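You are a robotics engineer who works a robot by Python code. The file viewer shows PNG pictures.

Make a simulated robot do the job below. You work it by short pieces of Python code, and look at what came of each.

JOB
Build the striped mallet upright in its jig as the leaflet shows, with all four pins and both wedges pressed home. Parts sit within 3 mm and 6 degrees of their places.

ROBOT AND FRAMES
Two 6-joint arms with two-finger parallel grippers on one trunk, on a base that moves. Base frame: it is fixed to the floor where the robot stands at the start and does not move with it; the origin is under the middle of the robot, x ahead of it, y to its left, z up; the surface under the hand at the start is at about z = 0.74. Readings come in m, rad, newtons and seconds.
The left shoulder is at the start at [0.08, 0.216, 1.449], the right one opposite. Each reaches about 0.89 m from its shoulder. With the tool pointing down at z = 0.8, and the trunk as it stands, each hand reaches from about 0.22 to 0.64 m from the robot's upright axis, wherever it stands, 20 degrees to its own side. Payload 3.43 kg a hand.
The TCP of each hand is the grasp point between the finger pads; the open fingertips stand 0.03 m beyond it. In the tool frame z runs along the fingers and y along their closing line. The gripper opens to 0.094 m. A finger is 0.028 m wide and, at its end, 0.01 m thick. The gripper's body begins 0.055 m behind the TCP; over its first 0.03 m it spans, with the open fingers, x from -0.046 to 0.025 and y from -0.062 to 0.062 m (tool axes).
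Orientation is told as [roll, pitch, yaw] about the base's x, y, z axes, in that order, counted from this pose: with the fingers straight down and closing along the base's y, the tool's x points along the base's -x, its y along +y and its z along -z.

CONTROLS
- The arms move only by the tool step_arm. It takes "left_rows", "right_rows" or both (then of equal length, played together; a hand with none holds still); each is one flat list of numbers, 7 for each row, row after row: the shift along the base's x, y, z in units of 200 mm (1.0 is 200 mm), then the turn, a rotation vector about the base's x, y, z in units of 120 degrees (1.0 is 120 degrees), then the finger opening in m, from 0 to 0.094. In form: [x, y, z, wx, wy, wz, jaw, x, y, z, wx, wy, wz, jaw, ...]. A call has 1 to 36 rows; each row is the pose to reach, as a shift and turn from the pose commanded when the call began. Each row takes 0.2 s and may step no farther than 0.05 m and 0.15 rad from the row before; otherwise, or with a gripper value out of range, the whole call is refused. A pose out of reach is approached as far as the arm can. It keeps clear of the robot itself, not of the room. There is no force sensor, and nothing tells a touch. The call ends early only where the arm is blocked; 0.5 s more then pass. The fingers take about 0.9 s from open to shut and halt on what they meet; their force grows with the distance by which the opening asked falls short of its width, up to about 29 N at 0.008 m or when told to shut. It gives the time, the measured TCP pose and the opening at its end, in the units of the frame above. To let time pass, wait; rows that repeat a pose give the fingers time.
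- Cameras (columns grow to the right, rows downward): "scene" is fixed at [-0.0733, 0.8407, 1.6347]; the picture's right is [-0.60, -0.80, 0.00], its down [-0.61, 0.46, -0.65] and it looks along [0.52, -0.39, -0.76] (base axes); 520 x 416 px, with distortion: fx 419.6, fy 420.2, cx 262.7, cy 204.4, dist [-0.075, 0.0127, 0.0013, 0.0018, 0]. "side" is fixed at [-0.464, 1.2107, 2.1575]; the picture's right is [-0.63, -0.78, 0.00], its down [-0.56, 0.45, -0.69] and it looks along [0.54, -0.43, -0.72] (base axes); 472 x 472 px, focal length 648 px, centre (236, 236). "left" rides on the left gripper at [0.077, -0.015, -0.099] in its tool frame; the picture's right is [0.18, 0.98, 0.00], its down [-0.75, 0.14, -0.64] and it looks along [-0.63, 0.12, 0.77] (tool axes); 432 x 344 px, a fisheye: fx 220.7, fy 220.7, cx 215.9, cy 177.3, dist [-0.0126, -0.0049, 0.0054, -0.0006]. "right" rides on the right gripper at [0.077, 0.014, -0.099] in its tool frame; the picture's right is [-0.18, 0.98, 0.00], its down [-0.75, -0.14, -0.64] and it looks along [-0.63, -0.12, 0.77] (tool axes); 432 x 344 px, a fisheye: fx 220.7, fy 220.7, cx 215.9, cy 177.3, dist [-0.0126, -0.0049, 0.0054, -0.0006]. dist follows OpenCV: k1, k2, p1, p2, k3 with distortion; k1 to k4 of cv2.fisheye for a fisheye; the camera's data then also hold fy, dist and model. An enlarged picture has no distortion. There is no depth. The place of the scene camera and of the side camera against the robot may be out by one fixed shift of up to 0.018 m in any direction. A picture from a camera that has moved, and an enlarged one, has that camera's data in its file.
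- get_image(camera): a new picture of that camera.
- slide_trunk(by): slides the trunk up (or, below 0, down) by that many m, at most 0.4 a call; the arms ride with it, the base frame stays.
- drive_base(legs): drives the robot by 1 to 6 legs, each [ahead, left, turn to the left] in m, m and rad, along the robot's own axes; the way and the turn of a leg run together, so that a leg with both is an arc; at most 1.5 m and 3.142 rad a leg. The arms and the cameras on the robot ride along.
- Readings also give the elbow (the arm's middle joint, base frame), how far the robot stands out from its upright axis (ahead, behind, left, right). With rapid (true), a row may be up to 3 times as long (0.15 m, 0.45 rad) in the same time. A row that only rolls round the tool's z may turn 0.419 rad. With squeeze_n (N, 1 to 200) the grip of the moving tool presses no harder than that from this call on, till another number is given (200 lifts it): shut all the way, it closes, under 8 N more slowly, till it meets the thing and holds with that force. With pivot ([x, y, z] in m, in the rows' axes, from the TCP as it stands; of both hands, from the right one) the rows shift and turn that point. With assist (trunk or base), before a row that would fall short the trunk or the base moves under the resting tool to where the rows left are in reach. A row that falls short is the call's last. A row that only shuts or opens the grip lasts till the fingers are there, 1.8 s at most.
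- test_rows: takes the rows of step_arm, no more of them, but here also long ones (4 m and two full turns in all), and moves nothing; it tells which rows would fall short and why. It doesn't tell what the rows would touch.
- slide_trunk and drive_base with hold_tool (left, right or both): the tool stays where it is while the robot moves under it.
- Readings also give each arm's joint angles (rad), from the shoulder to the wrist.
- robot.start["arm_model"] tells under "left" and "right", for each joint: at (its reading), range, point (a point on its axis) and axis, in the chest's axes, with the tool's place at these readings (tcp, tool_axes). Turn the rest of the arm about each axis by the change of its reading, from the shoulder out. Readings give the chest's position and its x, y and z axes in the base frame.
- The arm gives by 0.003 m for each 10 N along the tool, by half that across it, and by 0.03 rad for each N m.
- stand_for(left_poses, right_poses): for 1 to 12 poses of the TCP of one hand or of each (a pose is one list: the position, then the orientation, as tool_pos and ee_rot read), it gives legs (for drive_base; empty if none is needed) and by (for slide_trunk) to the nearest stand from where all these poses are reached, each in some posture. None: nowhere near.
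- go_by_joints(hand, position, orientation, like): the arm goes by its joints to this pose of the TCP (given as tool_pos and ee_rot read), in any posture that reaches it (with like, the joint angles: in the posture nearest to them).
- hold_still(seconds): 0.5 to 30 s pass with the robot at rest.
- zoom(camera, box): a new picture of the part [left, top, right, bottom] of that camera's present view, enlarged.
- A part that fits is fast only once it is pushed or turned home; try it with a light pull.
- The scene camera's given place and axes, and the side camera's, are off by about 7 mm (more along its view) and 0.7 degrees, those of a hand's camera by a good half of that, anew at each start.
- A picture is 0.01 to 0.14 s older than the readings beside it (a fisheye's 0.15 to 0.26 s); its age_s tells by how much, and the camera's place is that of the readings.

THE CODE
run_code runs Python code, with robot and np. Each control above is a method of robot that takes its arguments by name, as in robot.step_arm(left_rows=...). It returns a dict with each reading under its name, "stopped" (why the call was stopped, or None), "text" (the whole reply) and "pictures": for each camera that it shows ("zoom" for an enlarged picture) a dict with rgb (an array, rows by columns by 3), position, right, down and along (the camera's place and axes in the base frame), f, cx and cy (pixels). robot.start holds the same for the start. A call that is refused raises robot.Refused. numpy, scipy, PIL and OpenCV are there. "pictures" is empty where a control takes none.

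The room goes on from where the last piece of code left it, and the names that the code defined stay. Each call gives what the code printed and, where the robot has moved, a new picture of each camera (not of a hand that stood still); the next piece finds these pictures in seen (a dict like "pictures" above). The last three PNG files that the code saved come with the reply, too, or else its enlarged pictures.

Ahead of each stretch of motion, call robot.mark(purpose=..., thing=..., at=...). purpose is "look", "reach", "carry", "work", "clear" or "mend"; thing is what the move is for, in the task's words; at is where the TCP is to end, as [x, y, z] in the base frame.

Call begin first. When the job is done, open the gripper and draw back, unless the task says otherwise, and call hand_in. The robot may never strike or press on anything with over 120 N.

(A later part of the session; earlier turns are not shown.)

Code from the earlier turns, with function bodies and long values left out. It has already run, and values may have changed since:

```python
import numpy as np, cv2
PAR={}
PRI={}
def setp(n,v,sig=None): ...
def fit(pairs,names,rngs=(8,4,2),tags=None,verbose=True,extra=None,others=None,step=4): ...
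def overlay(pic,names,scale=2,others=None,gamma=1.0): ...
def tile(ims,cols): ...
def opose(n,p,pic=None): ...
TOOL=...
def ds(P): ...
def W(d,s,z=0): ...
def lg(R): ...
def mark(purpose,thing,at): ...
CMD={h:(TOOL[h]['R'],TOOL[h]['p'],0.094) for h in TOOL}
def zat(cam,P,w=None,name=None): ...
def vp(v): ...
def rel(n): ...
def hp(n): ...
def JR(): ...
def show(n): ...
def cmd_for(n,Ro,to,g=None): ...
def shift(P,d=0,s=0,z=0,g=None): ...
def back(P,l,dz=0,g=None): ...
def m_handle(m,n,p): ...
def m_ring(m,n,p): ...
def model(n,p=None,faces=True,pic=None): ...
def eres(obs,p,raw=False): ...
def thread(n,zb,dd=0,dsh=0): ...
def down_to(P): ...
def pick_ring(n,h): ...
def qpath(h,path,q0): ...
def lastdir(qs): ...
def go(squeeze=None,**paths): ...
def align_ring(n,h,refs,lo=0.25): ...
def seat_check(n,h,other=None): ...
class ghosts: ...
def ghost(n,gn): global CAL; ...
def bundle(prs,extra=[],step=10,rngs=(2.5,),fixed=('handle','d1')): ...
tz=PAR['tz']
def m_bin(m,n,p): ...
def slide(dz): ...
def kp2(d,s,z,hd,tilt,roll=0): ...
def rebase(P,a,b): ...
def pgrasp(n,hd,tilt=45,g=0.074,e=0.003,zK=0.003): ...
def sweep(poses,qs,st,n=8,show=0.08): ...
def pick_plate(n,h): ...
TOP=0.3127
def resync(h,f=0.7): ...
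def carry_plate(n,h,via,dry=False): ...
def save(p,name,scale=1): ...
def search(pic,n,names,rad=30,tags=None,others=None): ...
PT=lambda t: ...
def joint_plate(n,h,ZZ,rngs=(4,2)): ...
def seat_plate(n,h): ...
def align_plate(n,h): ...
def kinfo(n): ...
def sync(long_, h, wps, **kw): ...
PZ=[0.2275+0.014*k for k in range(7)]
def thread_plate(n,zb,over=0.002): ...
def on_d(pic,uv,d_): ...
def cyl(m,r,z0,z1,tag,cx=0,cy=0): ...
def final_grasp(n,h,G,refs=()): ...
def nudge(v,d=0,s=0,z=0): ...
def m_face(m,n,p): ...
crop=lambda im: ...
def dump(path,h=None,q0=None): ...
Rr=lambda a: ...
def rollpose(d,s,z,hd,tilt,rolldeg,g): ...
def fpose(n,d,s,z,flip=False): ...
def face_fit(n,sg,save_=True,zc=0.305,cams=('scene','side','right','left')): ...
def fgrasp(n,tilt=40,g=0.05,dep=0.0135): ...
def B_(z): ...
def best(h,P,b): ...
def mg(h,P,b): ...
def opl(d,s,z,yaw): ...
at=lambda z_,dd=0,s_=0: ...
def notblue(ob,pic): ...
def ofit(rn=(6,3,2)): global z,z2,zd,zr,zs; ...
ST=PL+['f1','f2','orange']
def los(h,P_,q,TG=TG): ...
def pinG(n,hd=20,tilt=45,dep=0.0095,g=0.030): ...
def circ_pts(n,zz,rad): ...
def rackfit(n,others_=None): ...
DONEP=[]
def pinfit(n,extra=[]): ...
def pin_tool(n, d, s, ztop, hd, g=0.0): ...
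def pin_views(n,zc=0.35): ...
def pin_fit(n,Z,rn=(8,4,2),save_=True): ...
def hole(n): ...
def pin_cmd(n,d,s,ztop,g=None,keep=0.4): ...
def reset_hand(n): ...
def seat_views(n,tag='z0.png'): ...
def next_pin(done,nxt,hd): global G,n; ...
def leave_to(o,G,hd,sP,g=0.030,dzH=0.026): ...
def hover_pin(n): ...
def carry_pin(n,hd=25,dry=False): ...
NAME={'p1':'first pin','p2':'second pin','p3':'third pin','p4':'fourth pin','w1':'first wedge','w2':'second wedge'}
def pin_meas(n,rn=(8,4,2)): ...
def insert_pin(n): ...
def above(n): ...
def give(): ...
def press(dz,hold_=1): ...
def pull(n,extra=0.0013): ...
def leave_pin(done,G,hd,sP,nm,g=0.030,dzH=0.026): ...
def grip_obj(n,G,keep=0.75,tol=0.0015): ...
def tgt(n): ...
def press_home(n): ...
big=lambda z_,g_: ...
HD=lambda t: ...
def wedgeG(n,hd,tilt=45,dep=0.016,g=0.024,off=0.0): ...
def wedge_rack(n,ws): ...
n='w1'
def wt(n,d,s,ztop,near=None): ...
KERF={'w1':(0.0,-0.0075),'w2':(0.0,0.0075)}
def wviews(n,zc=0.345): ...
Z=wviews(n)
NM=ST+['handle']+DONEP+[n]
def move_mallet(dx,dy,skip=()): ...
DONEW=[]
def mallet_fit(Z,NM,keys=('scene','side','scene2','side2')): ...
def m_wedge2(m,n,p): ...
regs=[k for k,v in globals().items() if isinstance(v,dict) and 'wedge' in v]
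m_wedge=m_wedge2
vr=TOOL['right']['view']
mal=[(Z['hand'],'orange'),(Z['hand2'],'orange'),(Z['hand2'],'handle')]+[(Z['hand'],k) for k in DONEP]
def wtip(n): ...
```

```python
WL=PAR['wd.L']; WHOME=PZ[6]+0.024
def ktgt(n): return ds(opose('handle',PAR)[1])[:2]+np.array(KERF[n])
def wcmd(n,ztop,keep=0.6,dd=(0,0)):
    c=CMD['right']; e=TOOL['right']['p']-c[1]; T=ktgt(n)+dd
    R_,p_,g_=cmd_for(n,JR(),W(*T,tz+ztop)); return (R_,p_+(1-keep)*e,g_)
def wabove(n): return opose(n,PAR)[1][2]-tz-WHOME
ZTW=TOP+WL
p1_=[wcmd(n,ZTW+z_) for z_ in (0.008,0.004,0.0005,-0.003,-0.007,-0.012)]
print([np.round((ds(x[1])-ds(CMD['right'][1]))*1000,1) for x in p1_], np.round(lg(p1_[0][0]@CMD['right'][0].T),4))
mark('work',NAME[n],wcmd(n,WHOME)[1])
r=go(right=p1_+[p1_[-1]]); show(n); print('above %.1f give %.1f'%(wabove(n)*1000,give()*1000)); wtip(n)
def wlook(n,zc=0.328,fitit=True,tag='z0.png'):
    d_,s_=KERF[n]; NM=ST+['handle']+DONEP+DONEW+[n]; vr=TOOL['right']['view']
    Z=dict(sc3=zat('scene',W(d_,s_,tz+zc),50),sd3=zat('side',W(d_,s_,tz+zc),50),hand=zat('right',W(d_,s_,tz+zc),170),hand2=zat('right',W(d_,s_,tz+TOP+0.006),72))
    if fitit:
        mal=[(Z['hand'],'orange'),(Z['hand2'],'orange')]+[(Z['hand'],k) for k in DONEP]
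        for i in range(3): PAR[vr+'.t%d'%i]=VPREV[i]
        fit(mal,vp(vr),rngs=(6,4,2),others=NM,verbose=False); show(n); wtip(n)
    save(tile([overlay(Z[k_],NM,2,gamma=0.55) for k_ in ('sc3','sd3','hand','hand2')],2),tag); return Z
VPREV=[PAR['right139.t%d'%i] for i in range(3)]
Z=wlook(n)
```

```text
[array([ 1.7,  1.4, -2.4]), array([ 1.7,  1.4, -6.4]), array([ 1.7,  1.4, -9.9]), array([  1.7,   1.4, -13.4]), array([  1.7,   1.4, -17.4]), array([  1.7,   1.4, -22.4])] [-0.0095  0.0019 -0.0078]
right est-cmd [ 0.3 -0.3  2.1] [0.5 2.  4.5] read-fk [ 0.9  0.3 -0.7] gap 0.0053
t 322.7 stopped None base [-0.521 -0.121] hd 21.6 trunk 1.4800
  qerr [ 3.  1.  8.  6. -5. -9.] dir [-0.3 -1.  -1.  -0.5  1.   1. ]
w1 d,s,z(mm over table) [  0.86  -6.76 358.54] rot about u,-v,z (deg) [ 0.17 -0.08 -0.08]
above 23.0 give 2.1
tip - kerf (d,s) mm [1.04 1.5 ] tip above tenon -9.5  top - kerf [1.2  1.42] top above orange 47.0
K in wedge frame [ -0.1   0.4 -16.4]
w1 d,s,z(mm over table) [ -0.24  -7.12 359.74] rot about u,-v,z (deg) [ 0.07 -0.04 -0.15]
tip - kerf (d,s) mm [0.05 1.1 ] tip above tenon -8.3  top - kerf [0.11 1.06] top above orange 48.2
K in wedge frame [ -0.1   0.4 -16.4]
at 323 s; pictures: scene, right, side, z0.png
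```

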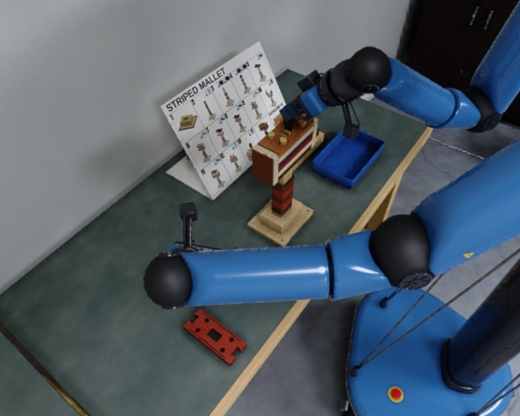

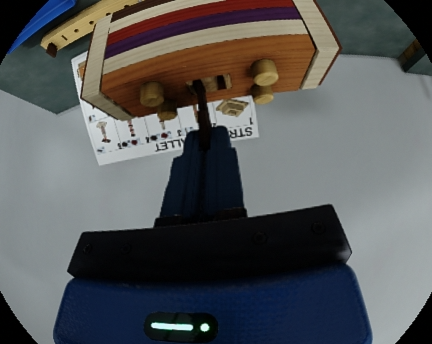

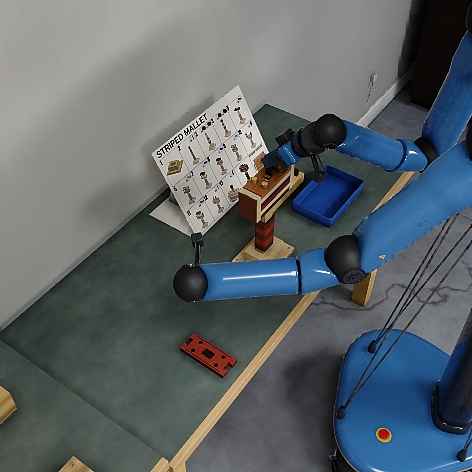

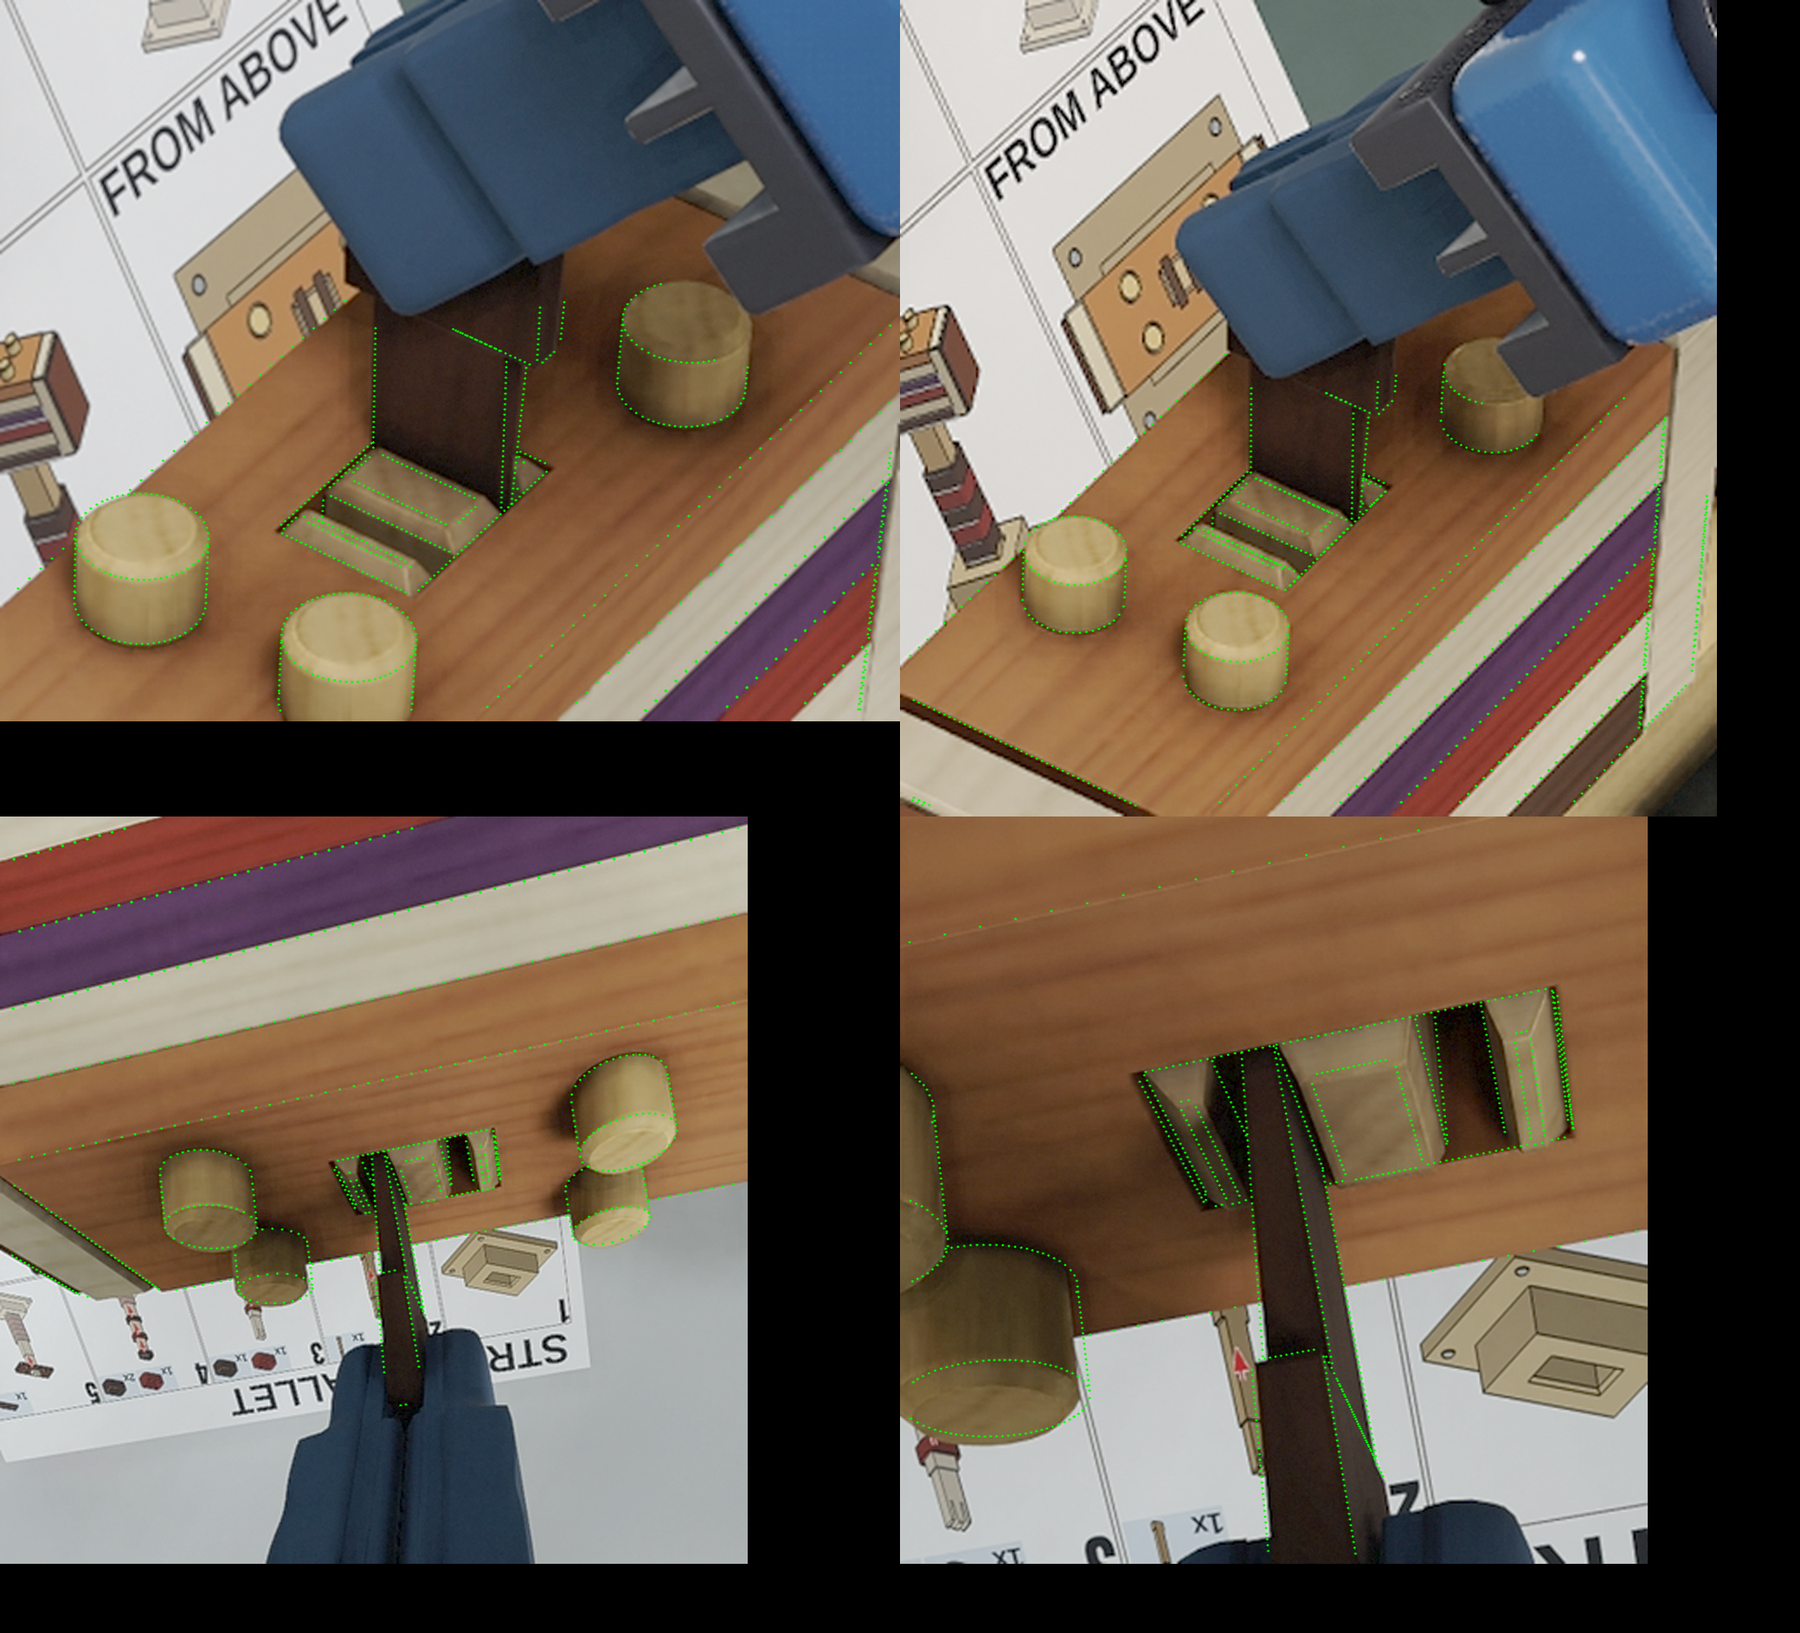

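```python
p2_=[wcmd(n,WHOME+z_,keep=0.9) for z_ in (0.020,0.016,0.012,0.008,0.005,0.002)]
print([np.round((ds(x[1])-ds(CMD['right'][1]))*1000,1) for x in p2_])
r=go(right=p2_+[p2_[-1]]); print('above %.1f give %.1f'%(wabove(n)*1000,give()*1000))
Z=wlook(n,zc=0.322); print('above %.1f give %.1f'%(wabove(n)*1000,give()*1000))
```

```text
[array([-0.1, -1.1, -4. ]), array([-0.1, -1.1, -8. ]), array([ -0.1,  -1.1, -12. ]), array([ -0.1,  -1.1, -16. ]), array([ -0.1,  -1.1, -19. ]), array([ -0.1,  -1.1, -22. ])]
right est-cmd [-0.3  0.1  3.3] [3.6 0.3 1.3] read-fk [-0.5  1.1  0.2] gap 0.0053
t 324.3 stopped None base [-0.521 -0.121] hd 21.6 trunk 1.4800
  qerr [ 1.  1.  9.  3. -6. -5.] dir [ 0.4 -1.  -1.   0.2  1.   1. ]
above 2.2 give 3.3
w1 d,s,z(mm over table) [  0.05  -8.17 338.1 ] rot about u,-v,z (deg) [-0.09 -0.14 -0.15]
tip - kerf (d,s) mm [0.48 0.14] tip above tenon -29.9  top - kerf [0.39 0.01] top above orange 26.6
K in wedge frame [ -0.1   0.4 -16.4]
above 2.6 give 3.3
at 324 s; pictures: scene, right, side, z0.png
```

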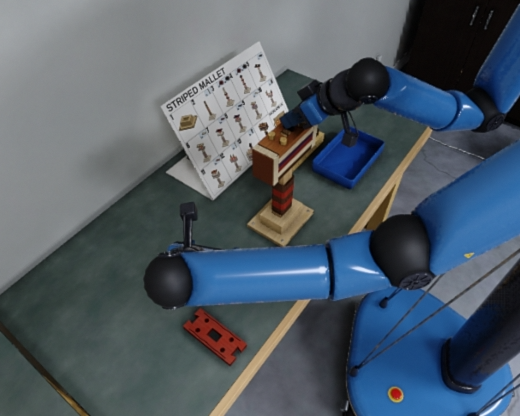

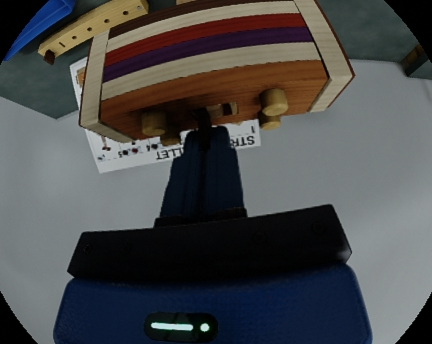

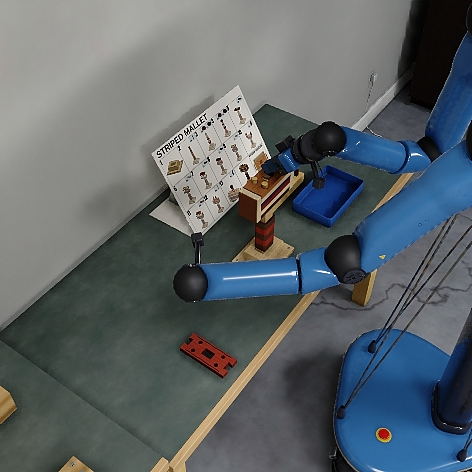

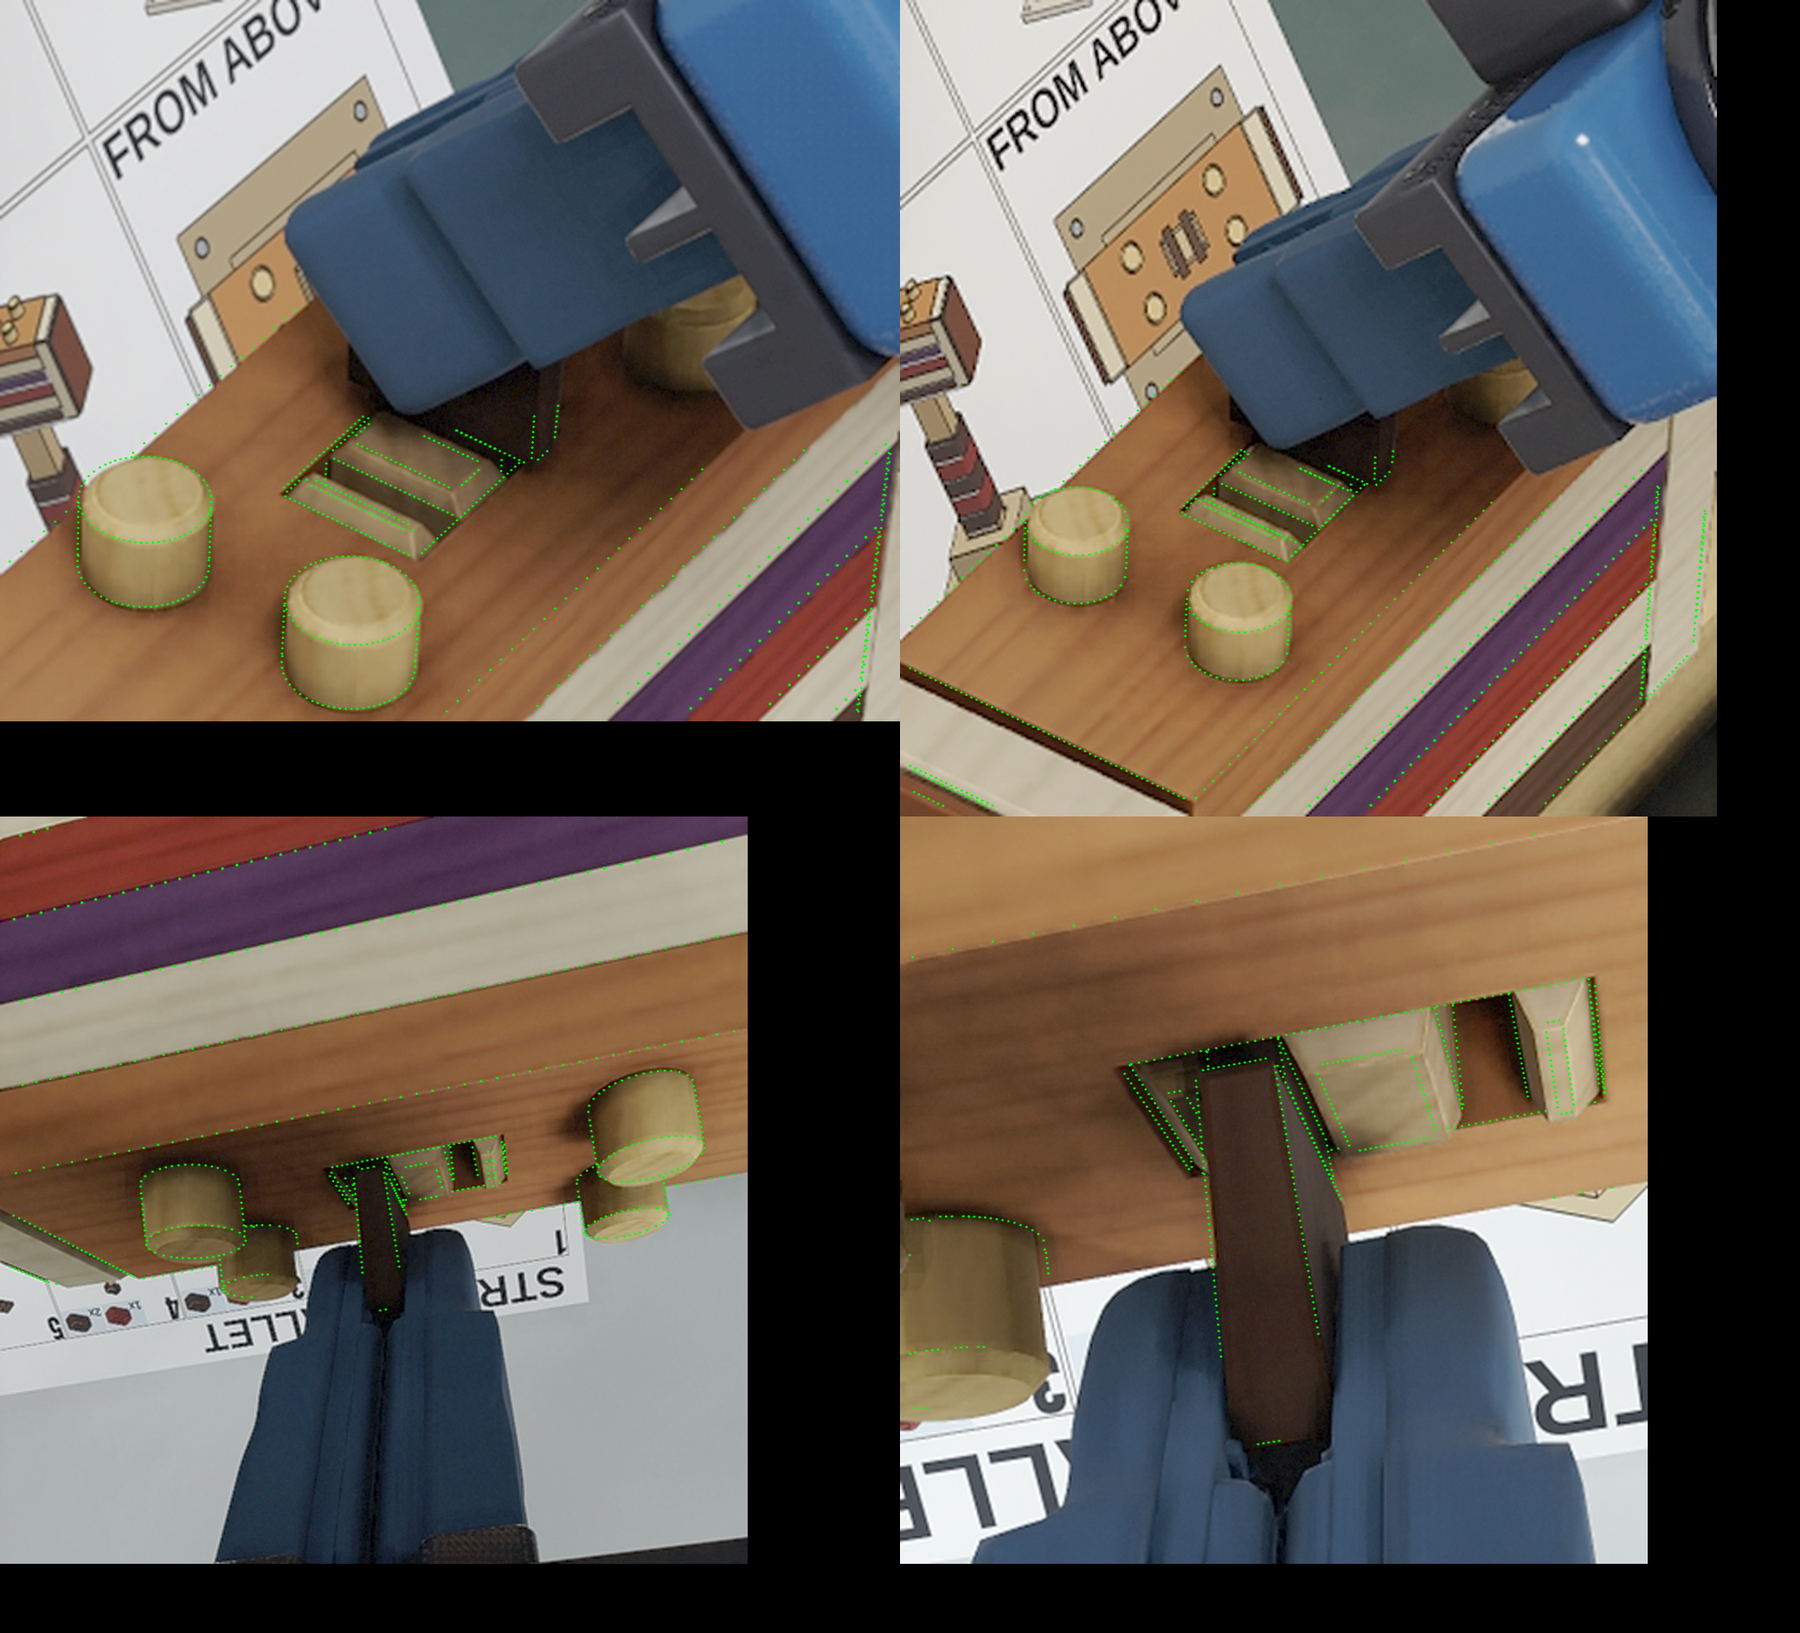

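```python
r=press(0.008,2); print('above %.1f give %.1f'%(wabove(n)*1000,give()*1000))
Z=wlook(n,zc=0.322); print('above %.1f give %.1f'%(wabove(n)*1000,give()*1000))
save(tile([big(Z['sc3'],0.45),big(Z['sd3'],0.45),big(Z['hand2'],0.4),big(zat('right',W(-0.012,-0.008,tz+PZ[6]+0.002),40),0.4)],2),'z1.png')
```

```text
right est-cmd [-0.3  0.7  9.3] [12.3 -9.8  0.4] read-fk [-0.4 -1.4  0.9] gap 0.0053
t 325.3 stopped None base [-0.521 -0.121] hd 21.6 trunk 1.4800
  qerr [-3.  4. 20. -5. -8. -5.] dir [ 0.  -1.  -1.  -0.2  1.   1. ]
above 0.4 give 9.3
w1 d,s,z(mm over table) [ -0.37  -8.34 336.93] rot about u,-v,z (deg) [-0.82 -0.55 -0.21]
tip - kerf (d,s) mm [0.77 0.37] tip above tenon -31.1  top - kerf [-0.03 -0.16] top above orange 25.4
K in wedge frame [ -0.1   0.4 -16.4]
above 1.4 give 9.3
at 325 s; pictures: scene, side, z0.png, z1.png
```

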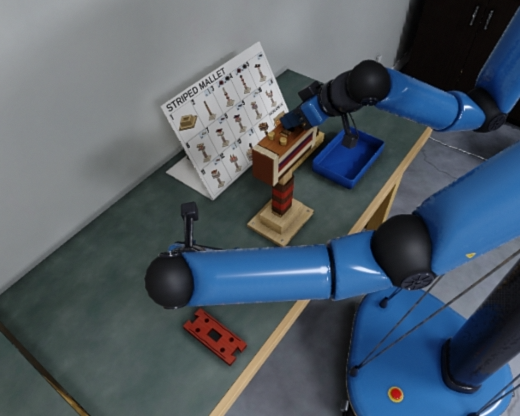

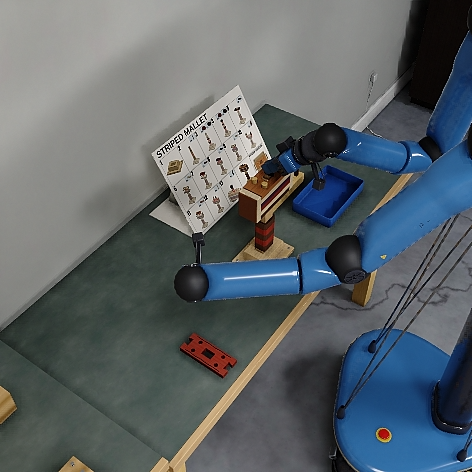

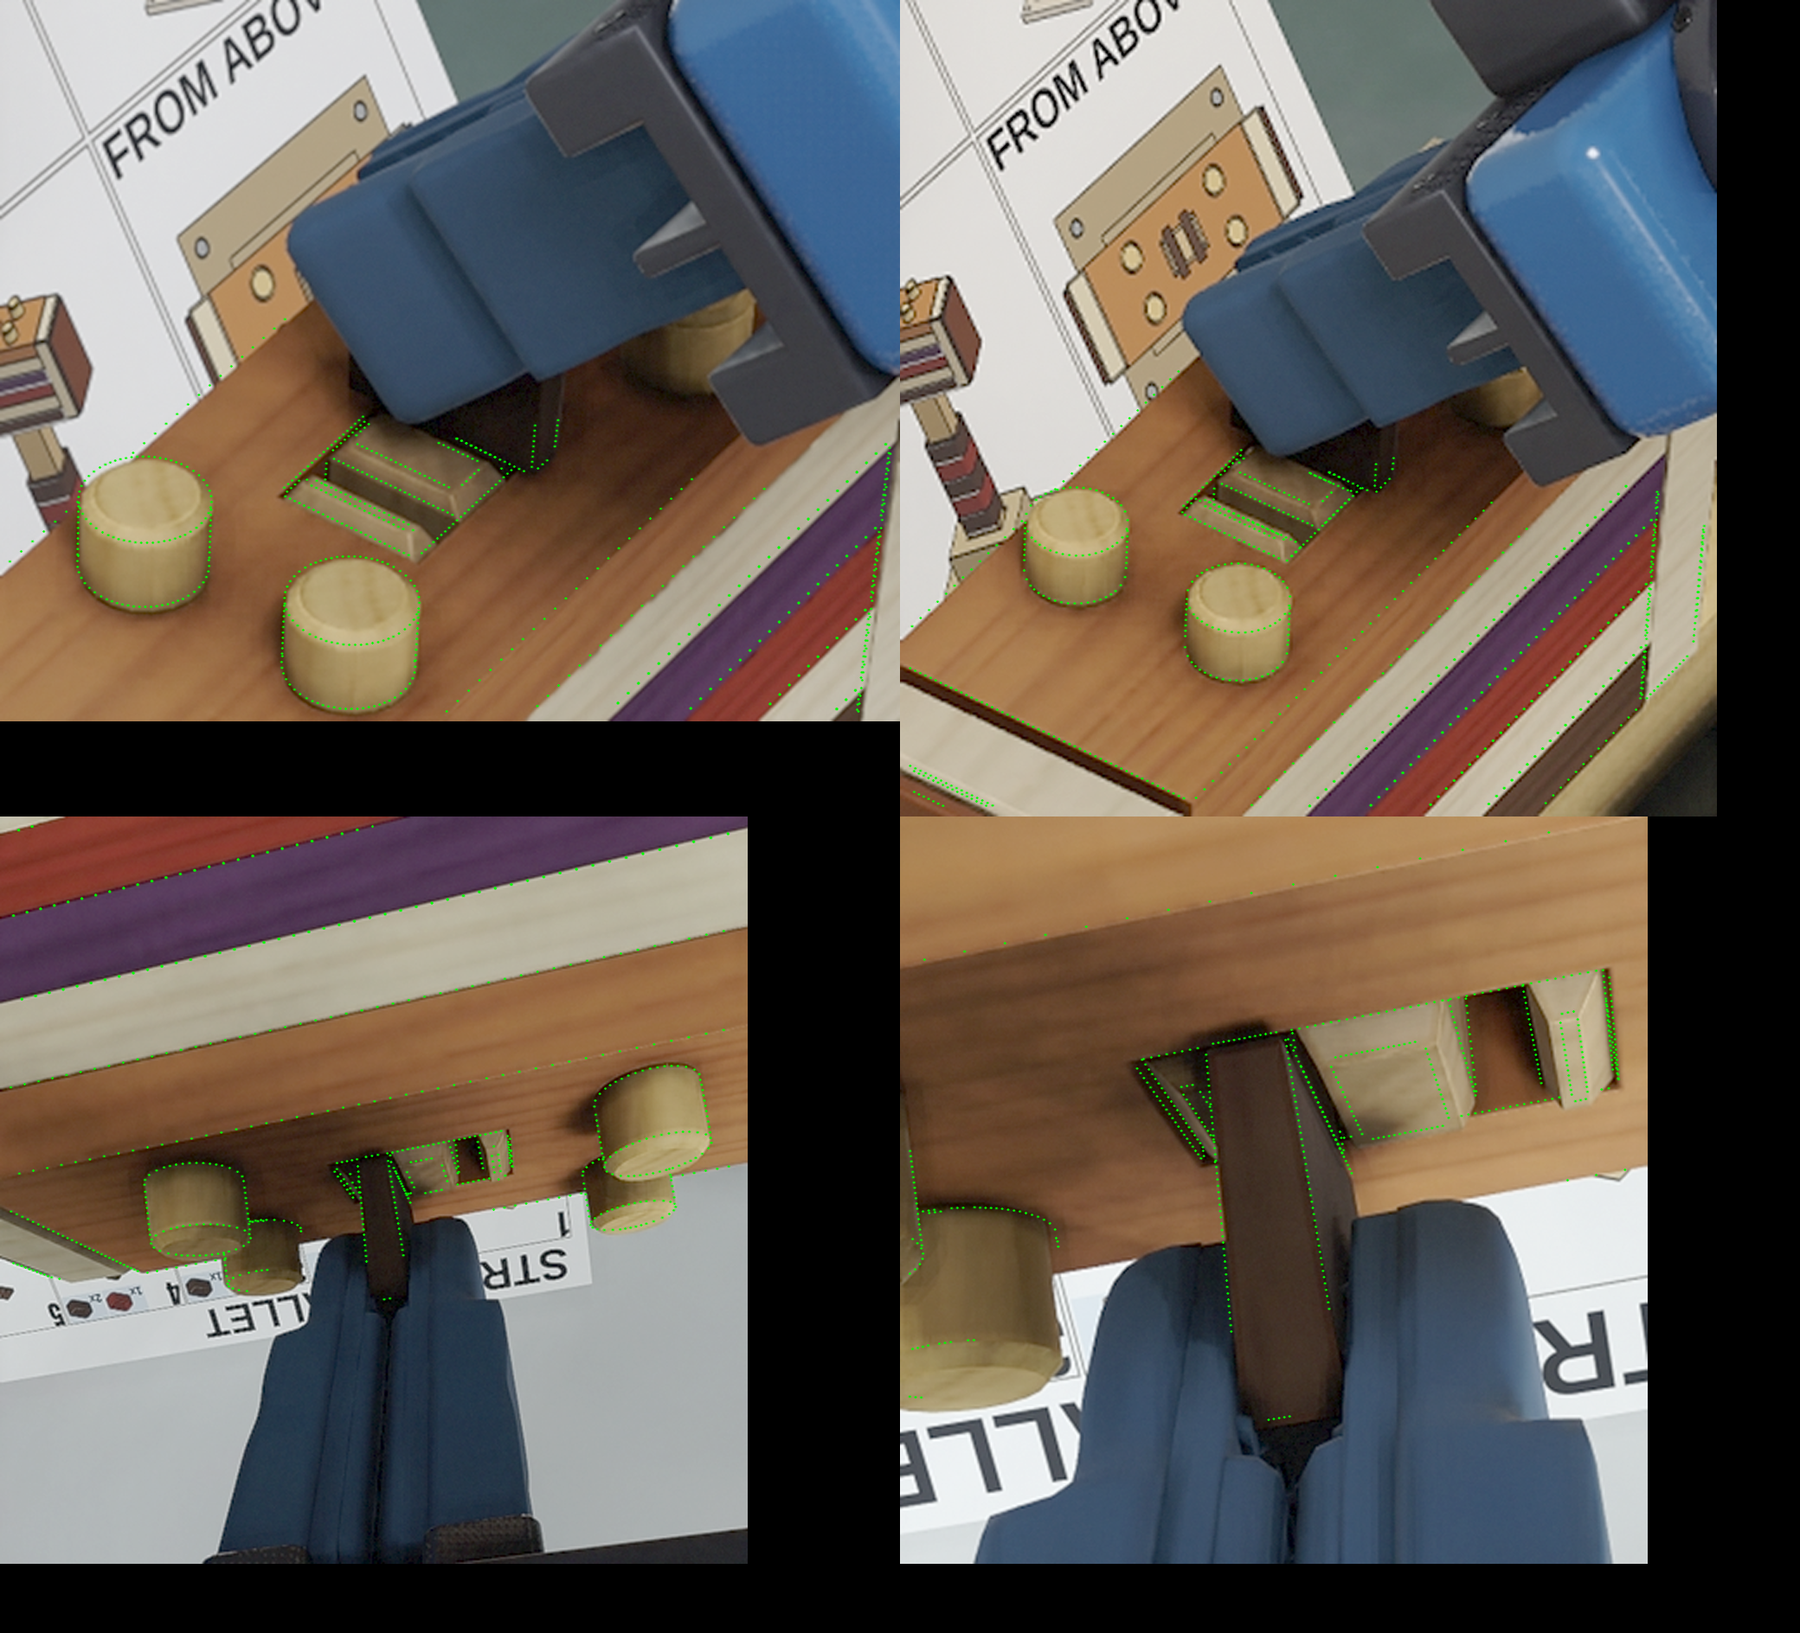

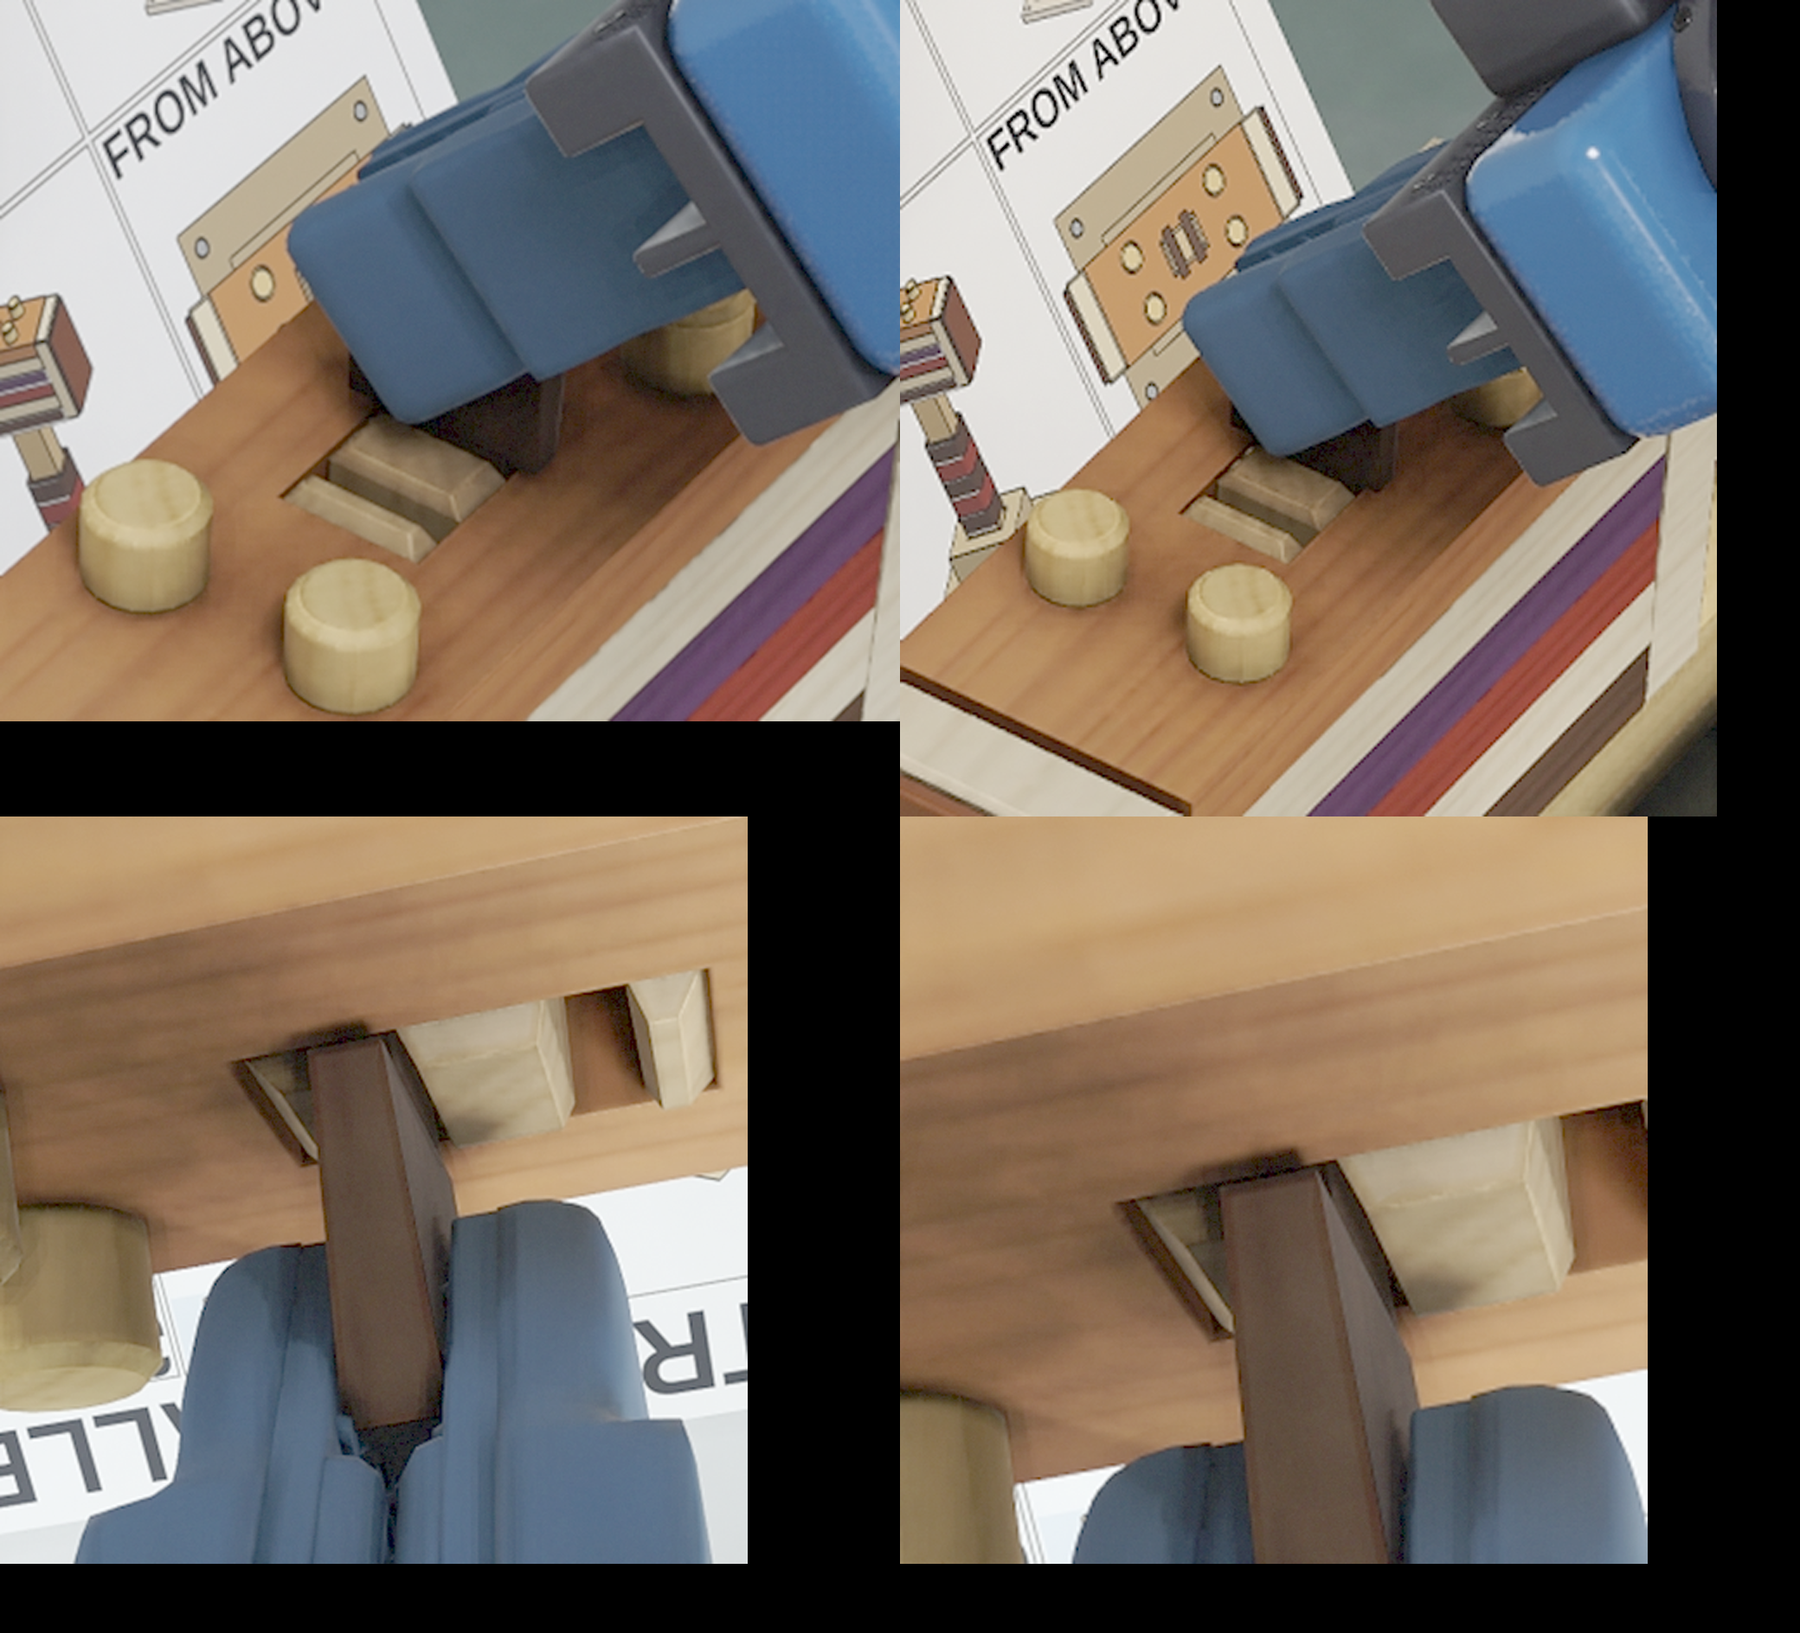

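```python
ZA=Z
r=press(0.0035,2); print('above %.1f give %.1f'%(wabove(n)*1000,give()*1000))
Z=wlook(n,zc=0.322); print('above %.1f give %.1f'%(wabove(n)*1000,give()*1000))
save(tile([big(Z['sc3'],0.45),big(Z['sd3'],0.45),big(Z['hand2'],0.4),big(zat('right',W(-0.012,-0.008,tz+PZ[6]+0.002),40),0.4)],2),'z1.png')
```

```text
right est-cmd [-0.6  1.1 10.1] [ 13.6 -11.6   2.3] read-fk [-0.3 -3.  -0. ] gap 0.0052
t 326.2 stopped None base [-0.521 -0.121] hd 21.6 trunk 1.4800
  qerr [-5.  5. 21. -6. -8. -6.] dir [ 0.  -0.8 -1.  -0.1  1.   1. ]
above -2.3 give 10.1
w1 d,s,z(mm over table) [  0.14  -7.91 334.08] rot about u,-v,z (deg) [-1.01 -0.63 -0.12]
tip - kerf (d,s) mm [1.45 0.88] tip above tenon -34.0  top - kerf [0.48 0.27] top above orange 22.6
K in wedge frame [ -0.1   0.4 -16.4]
above -1.4 give 10.1
at 326 s; pictures: scene, side, z0.png, z1.png
```

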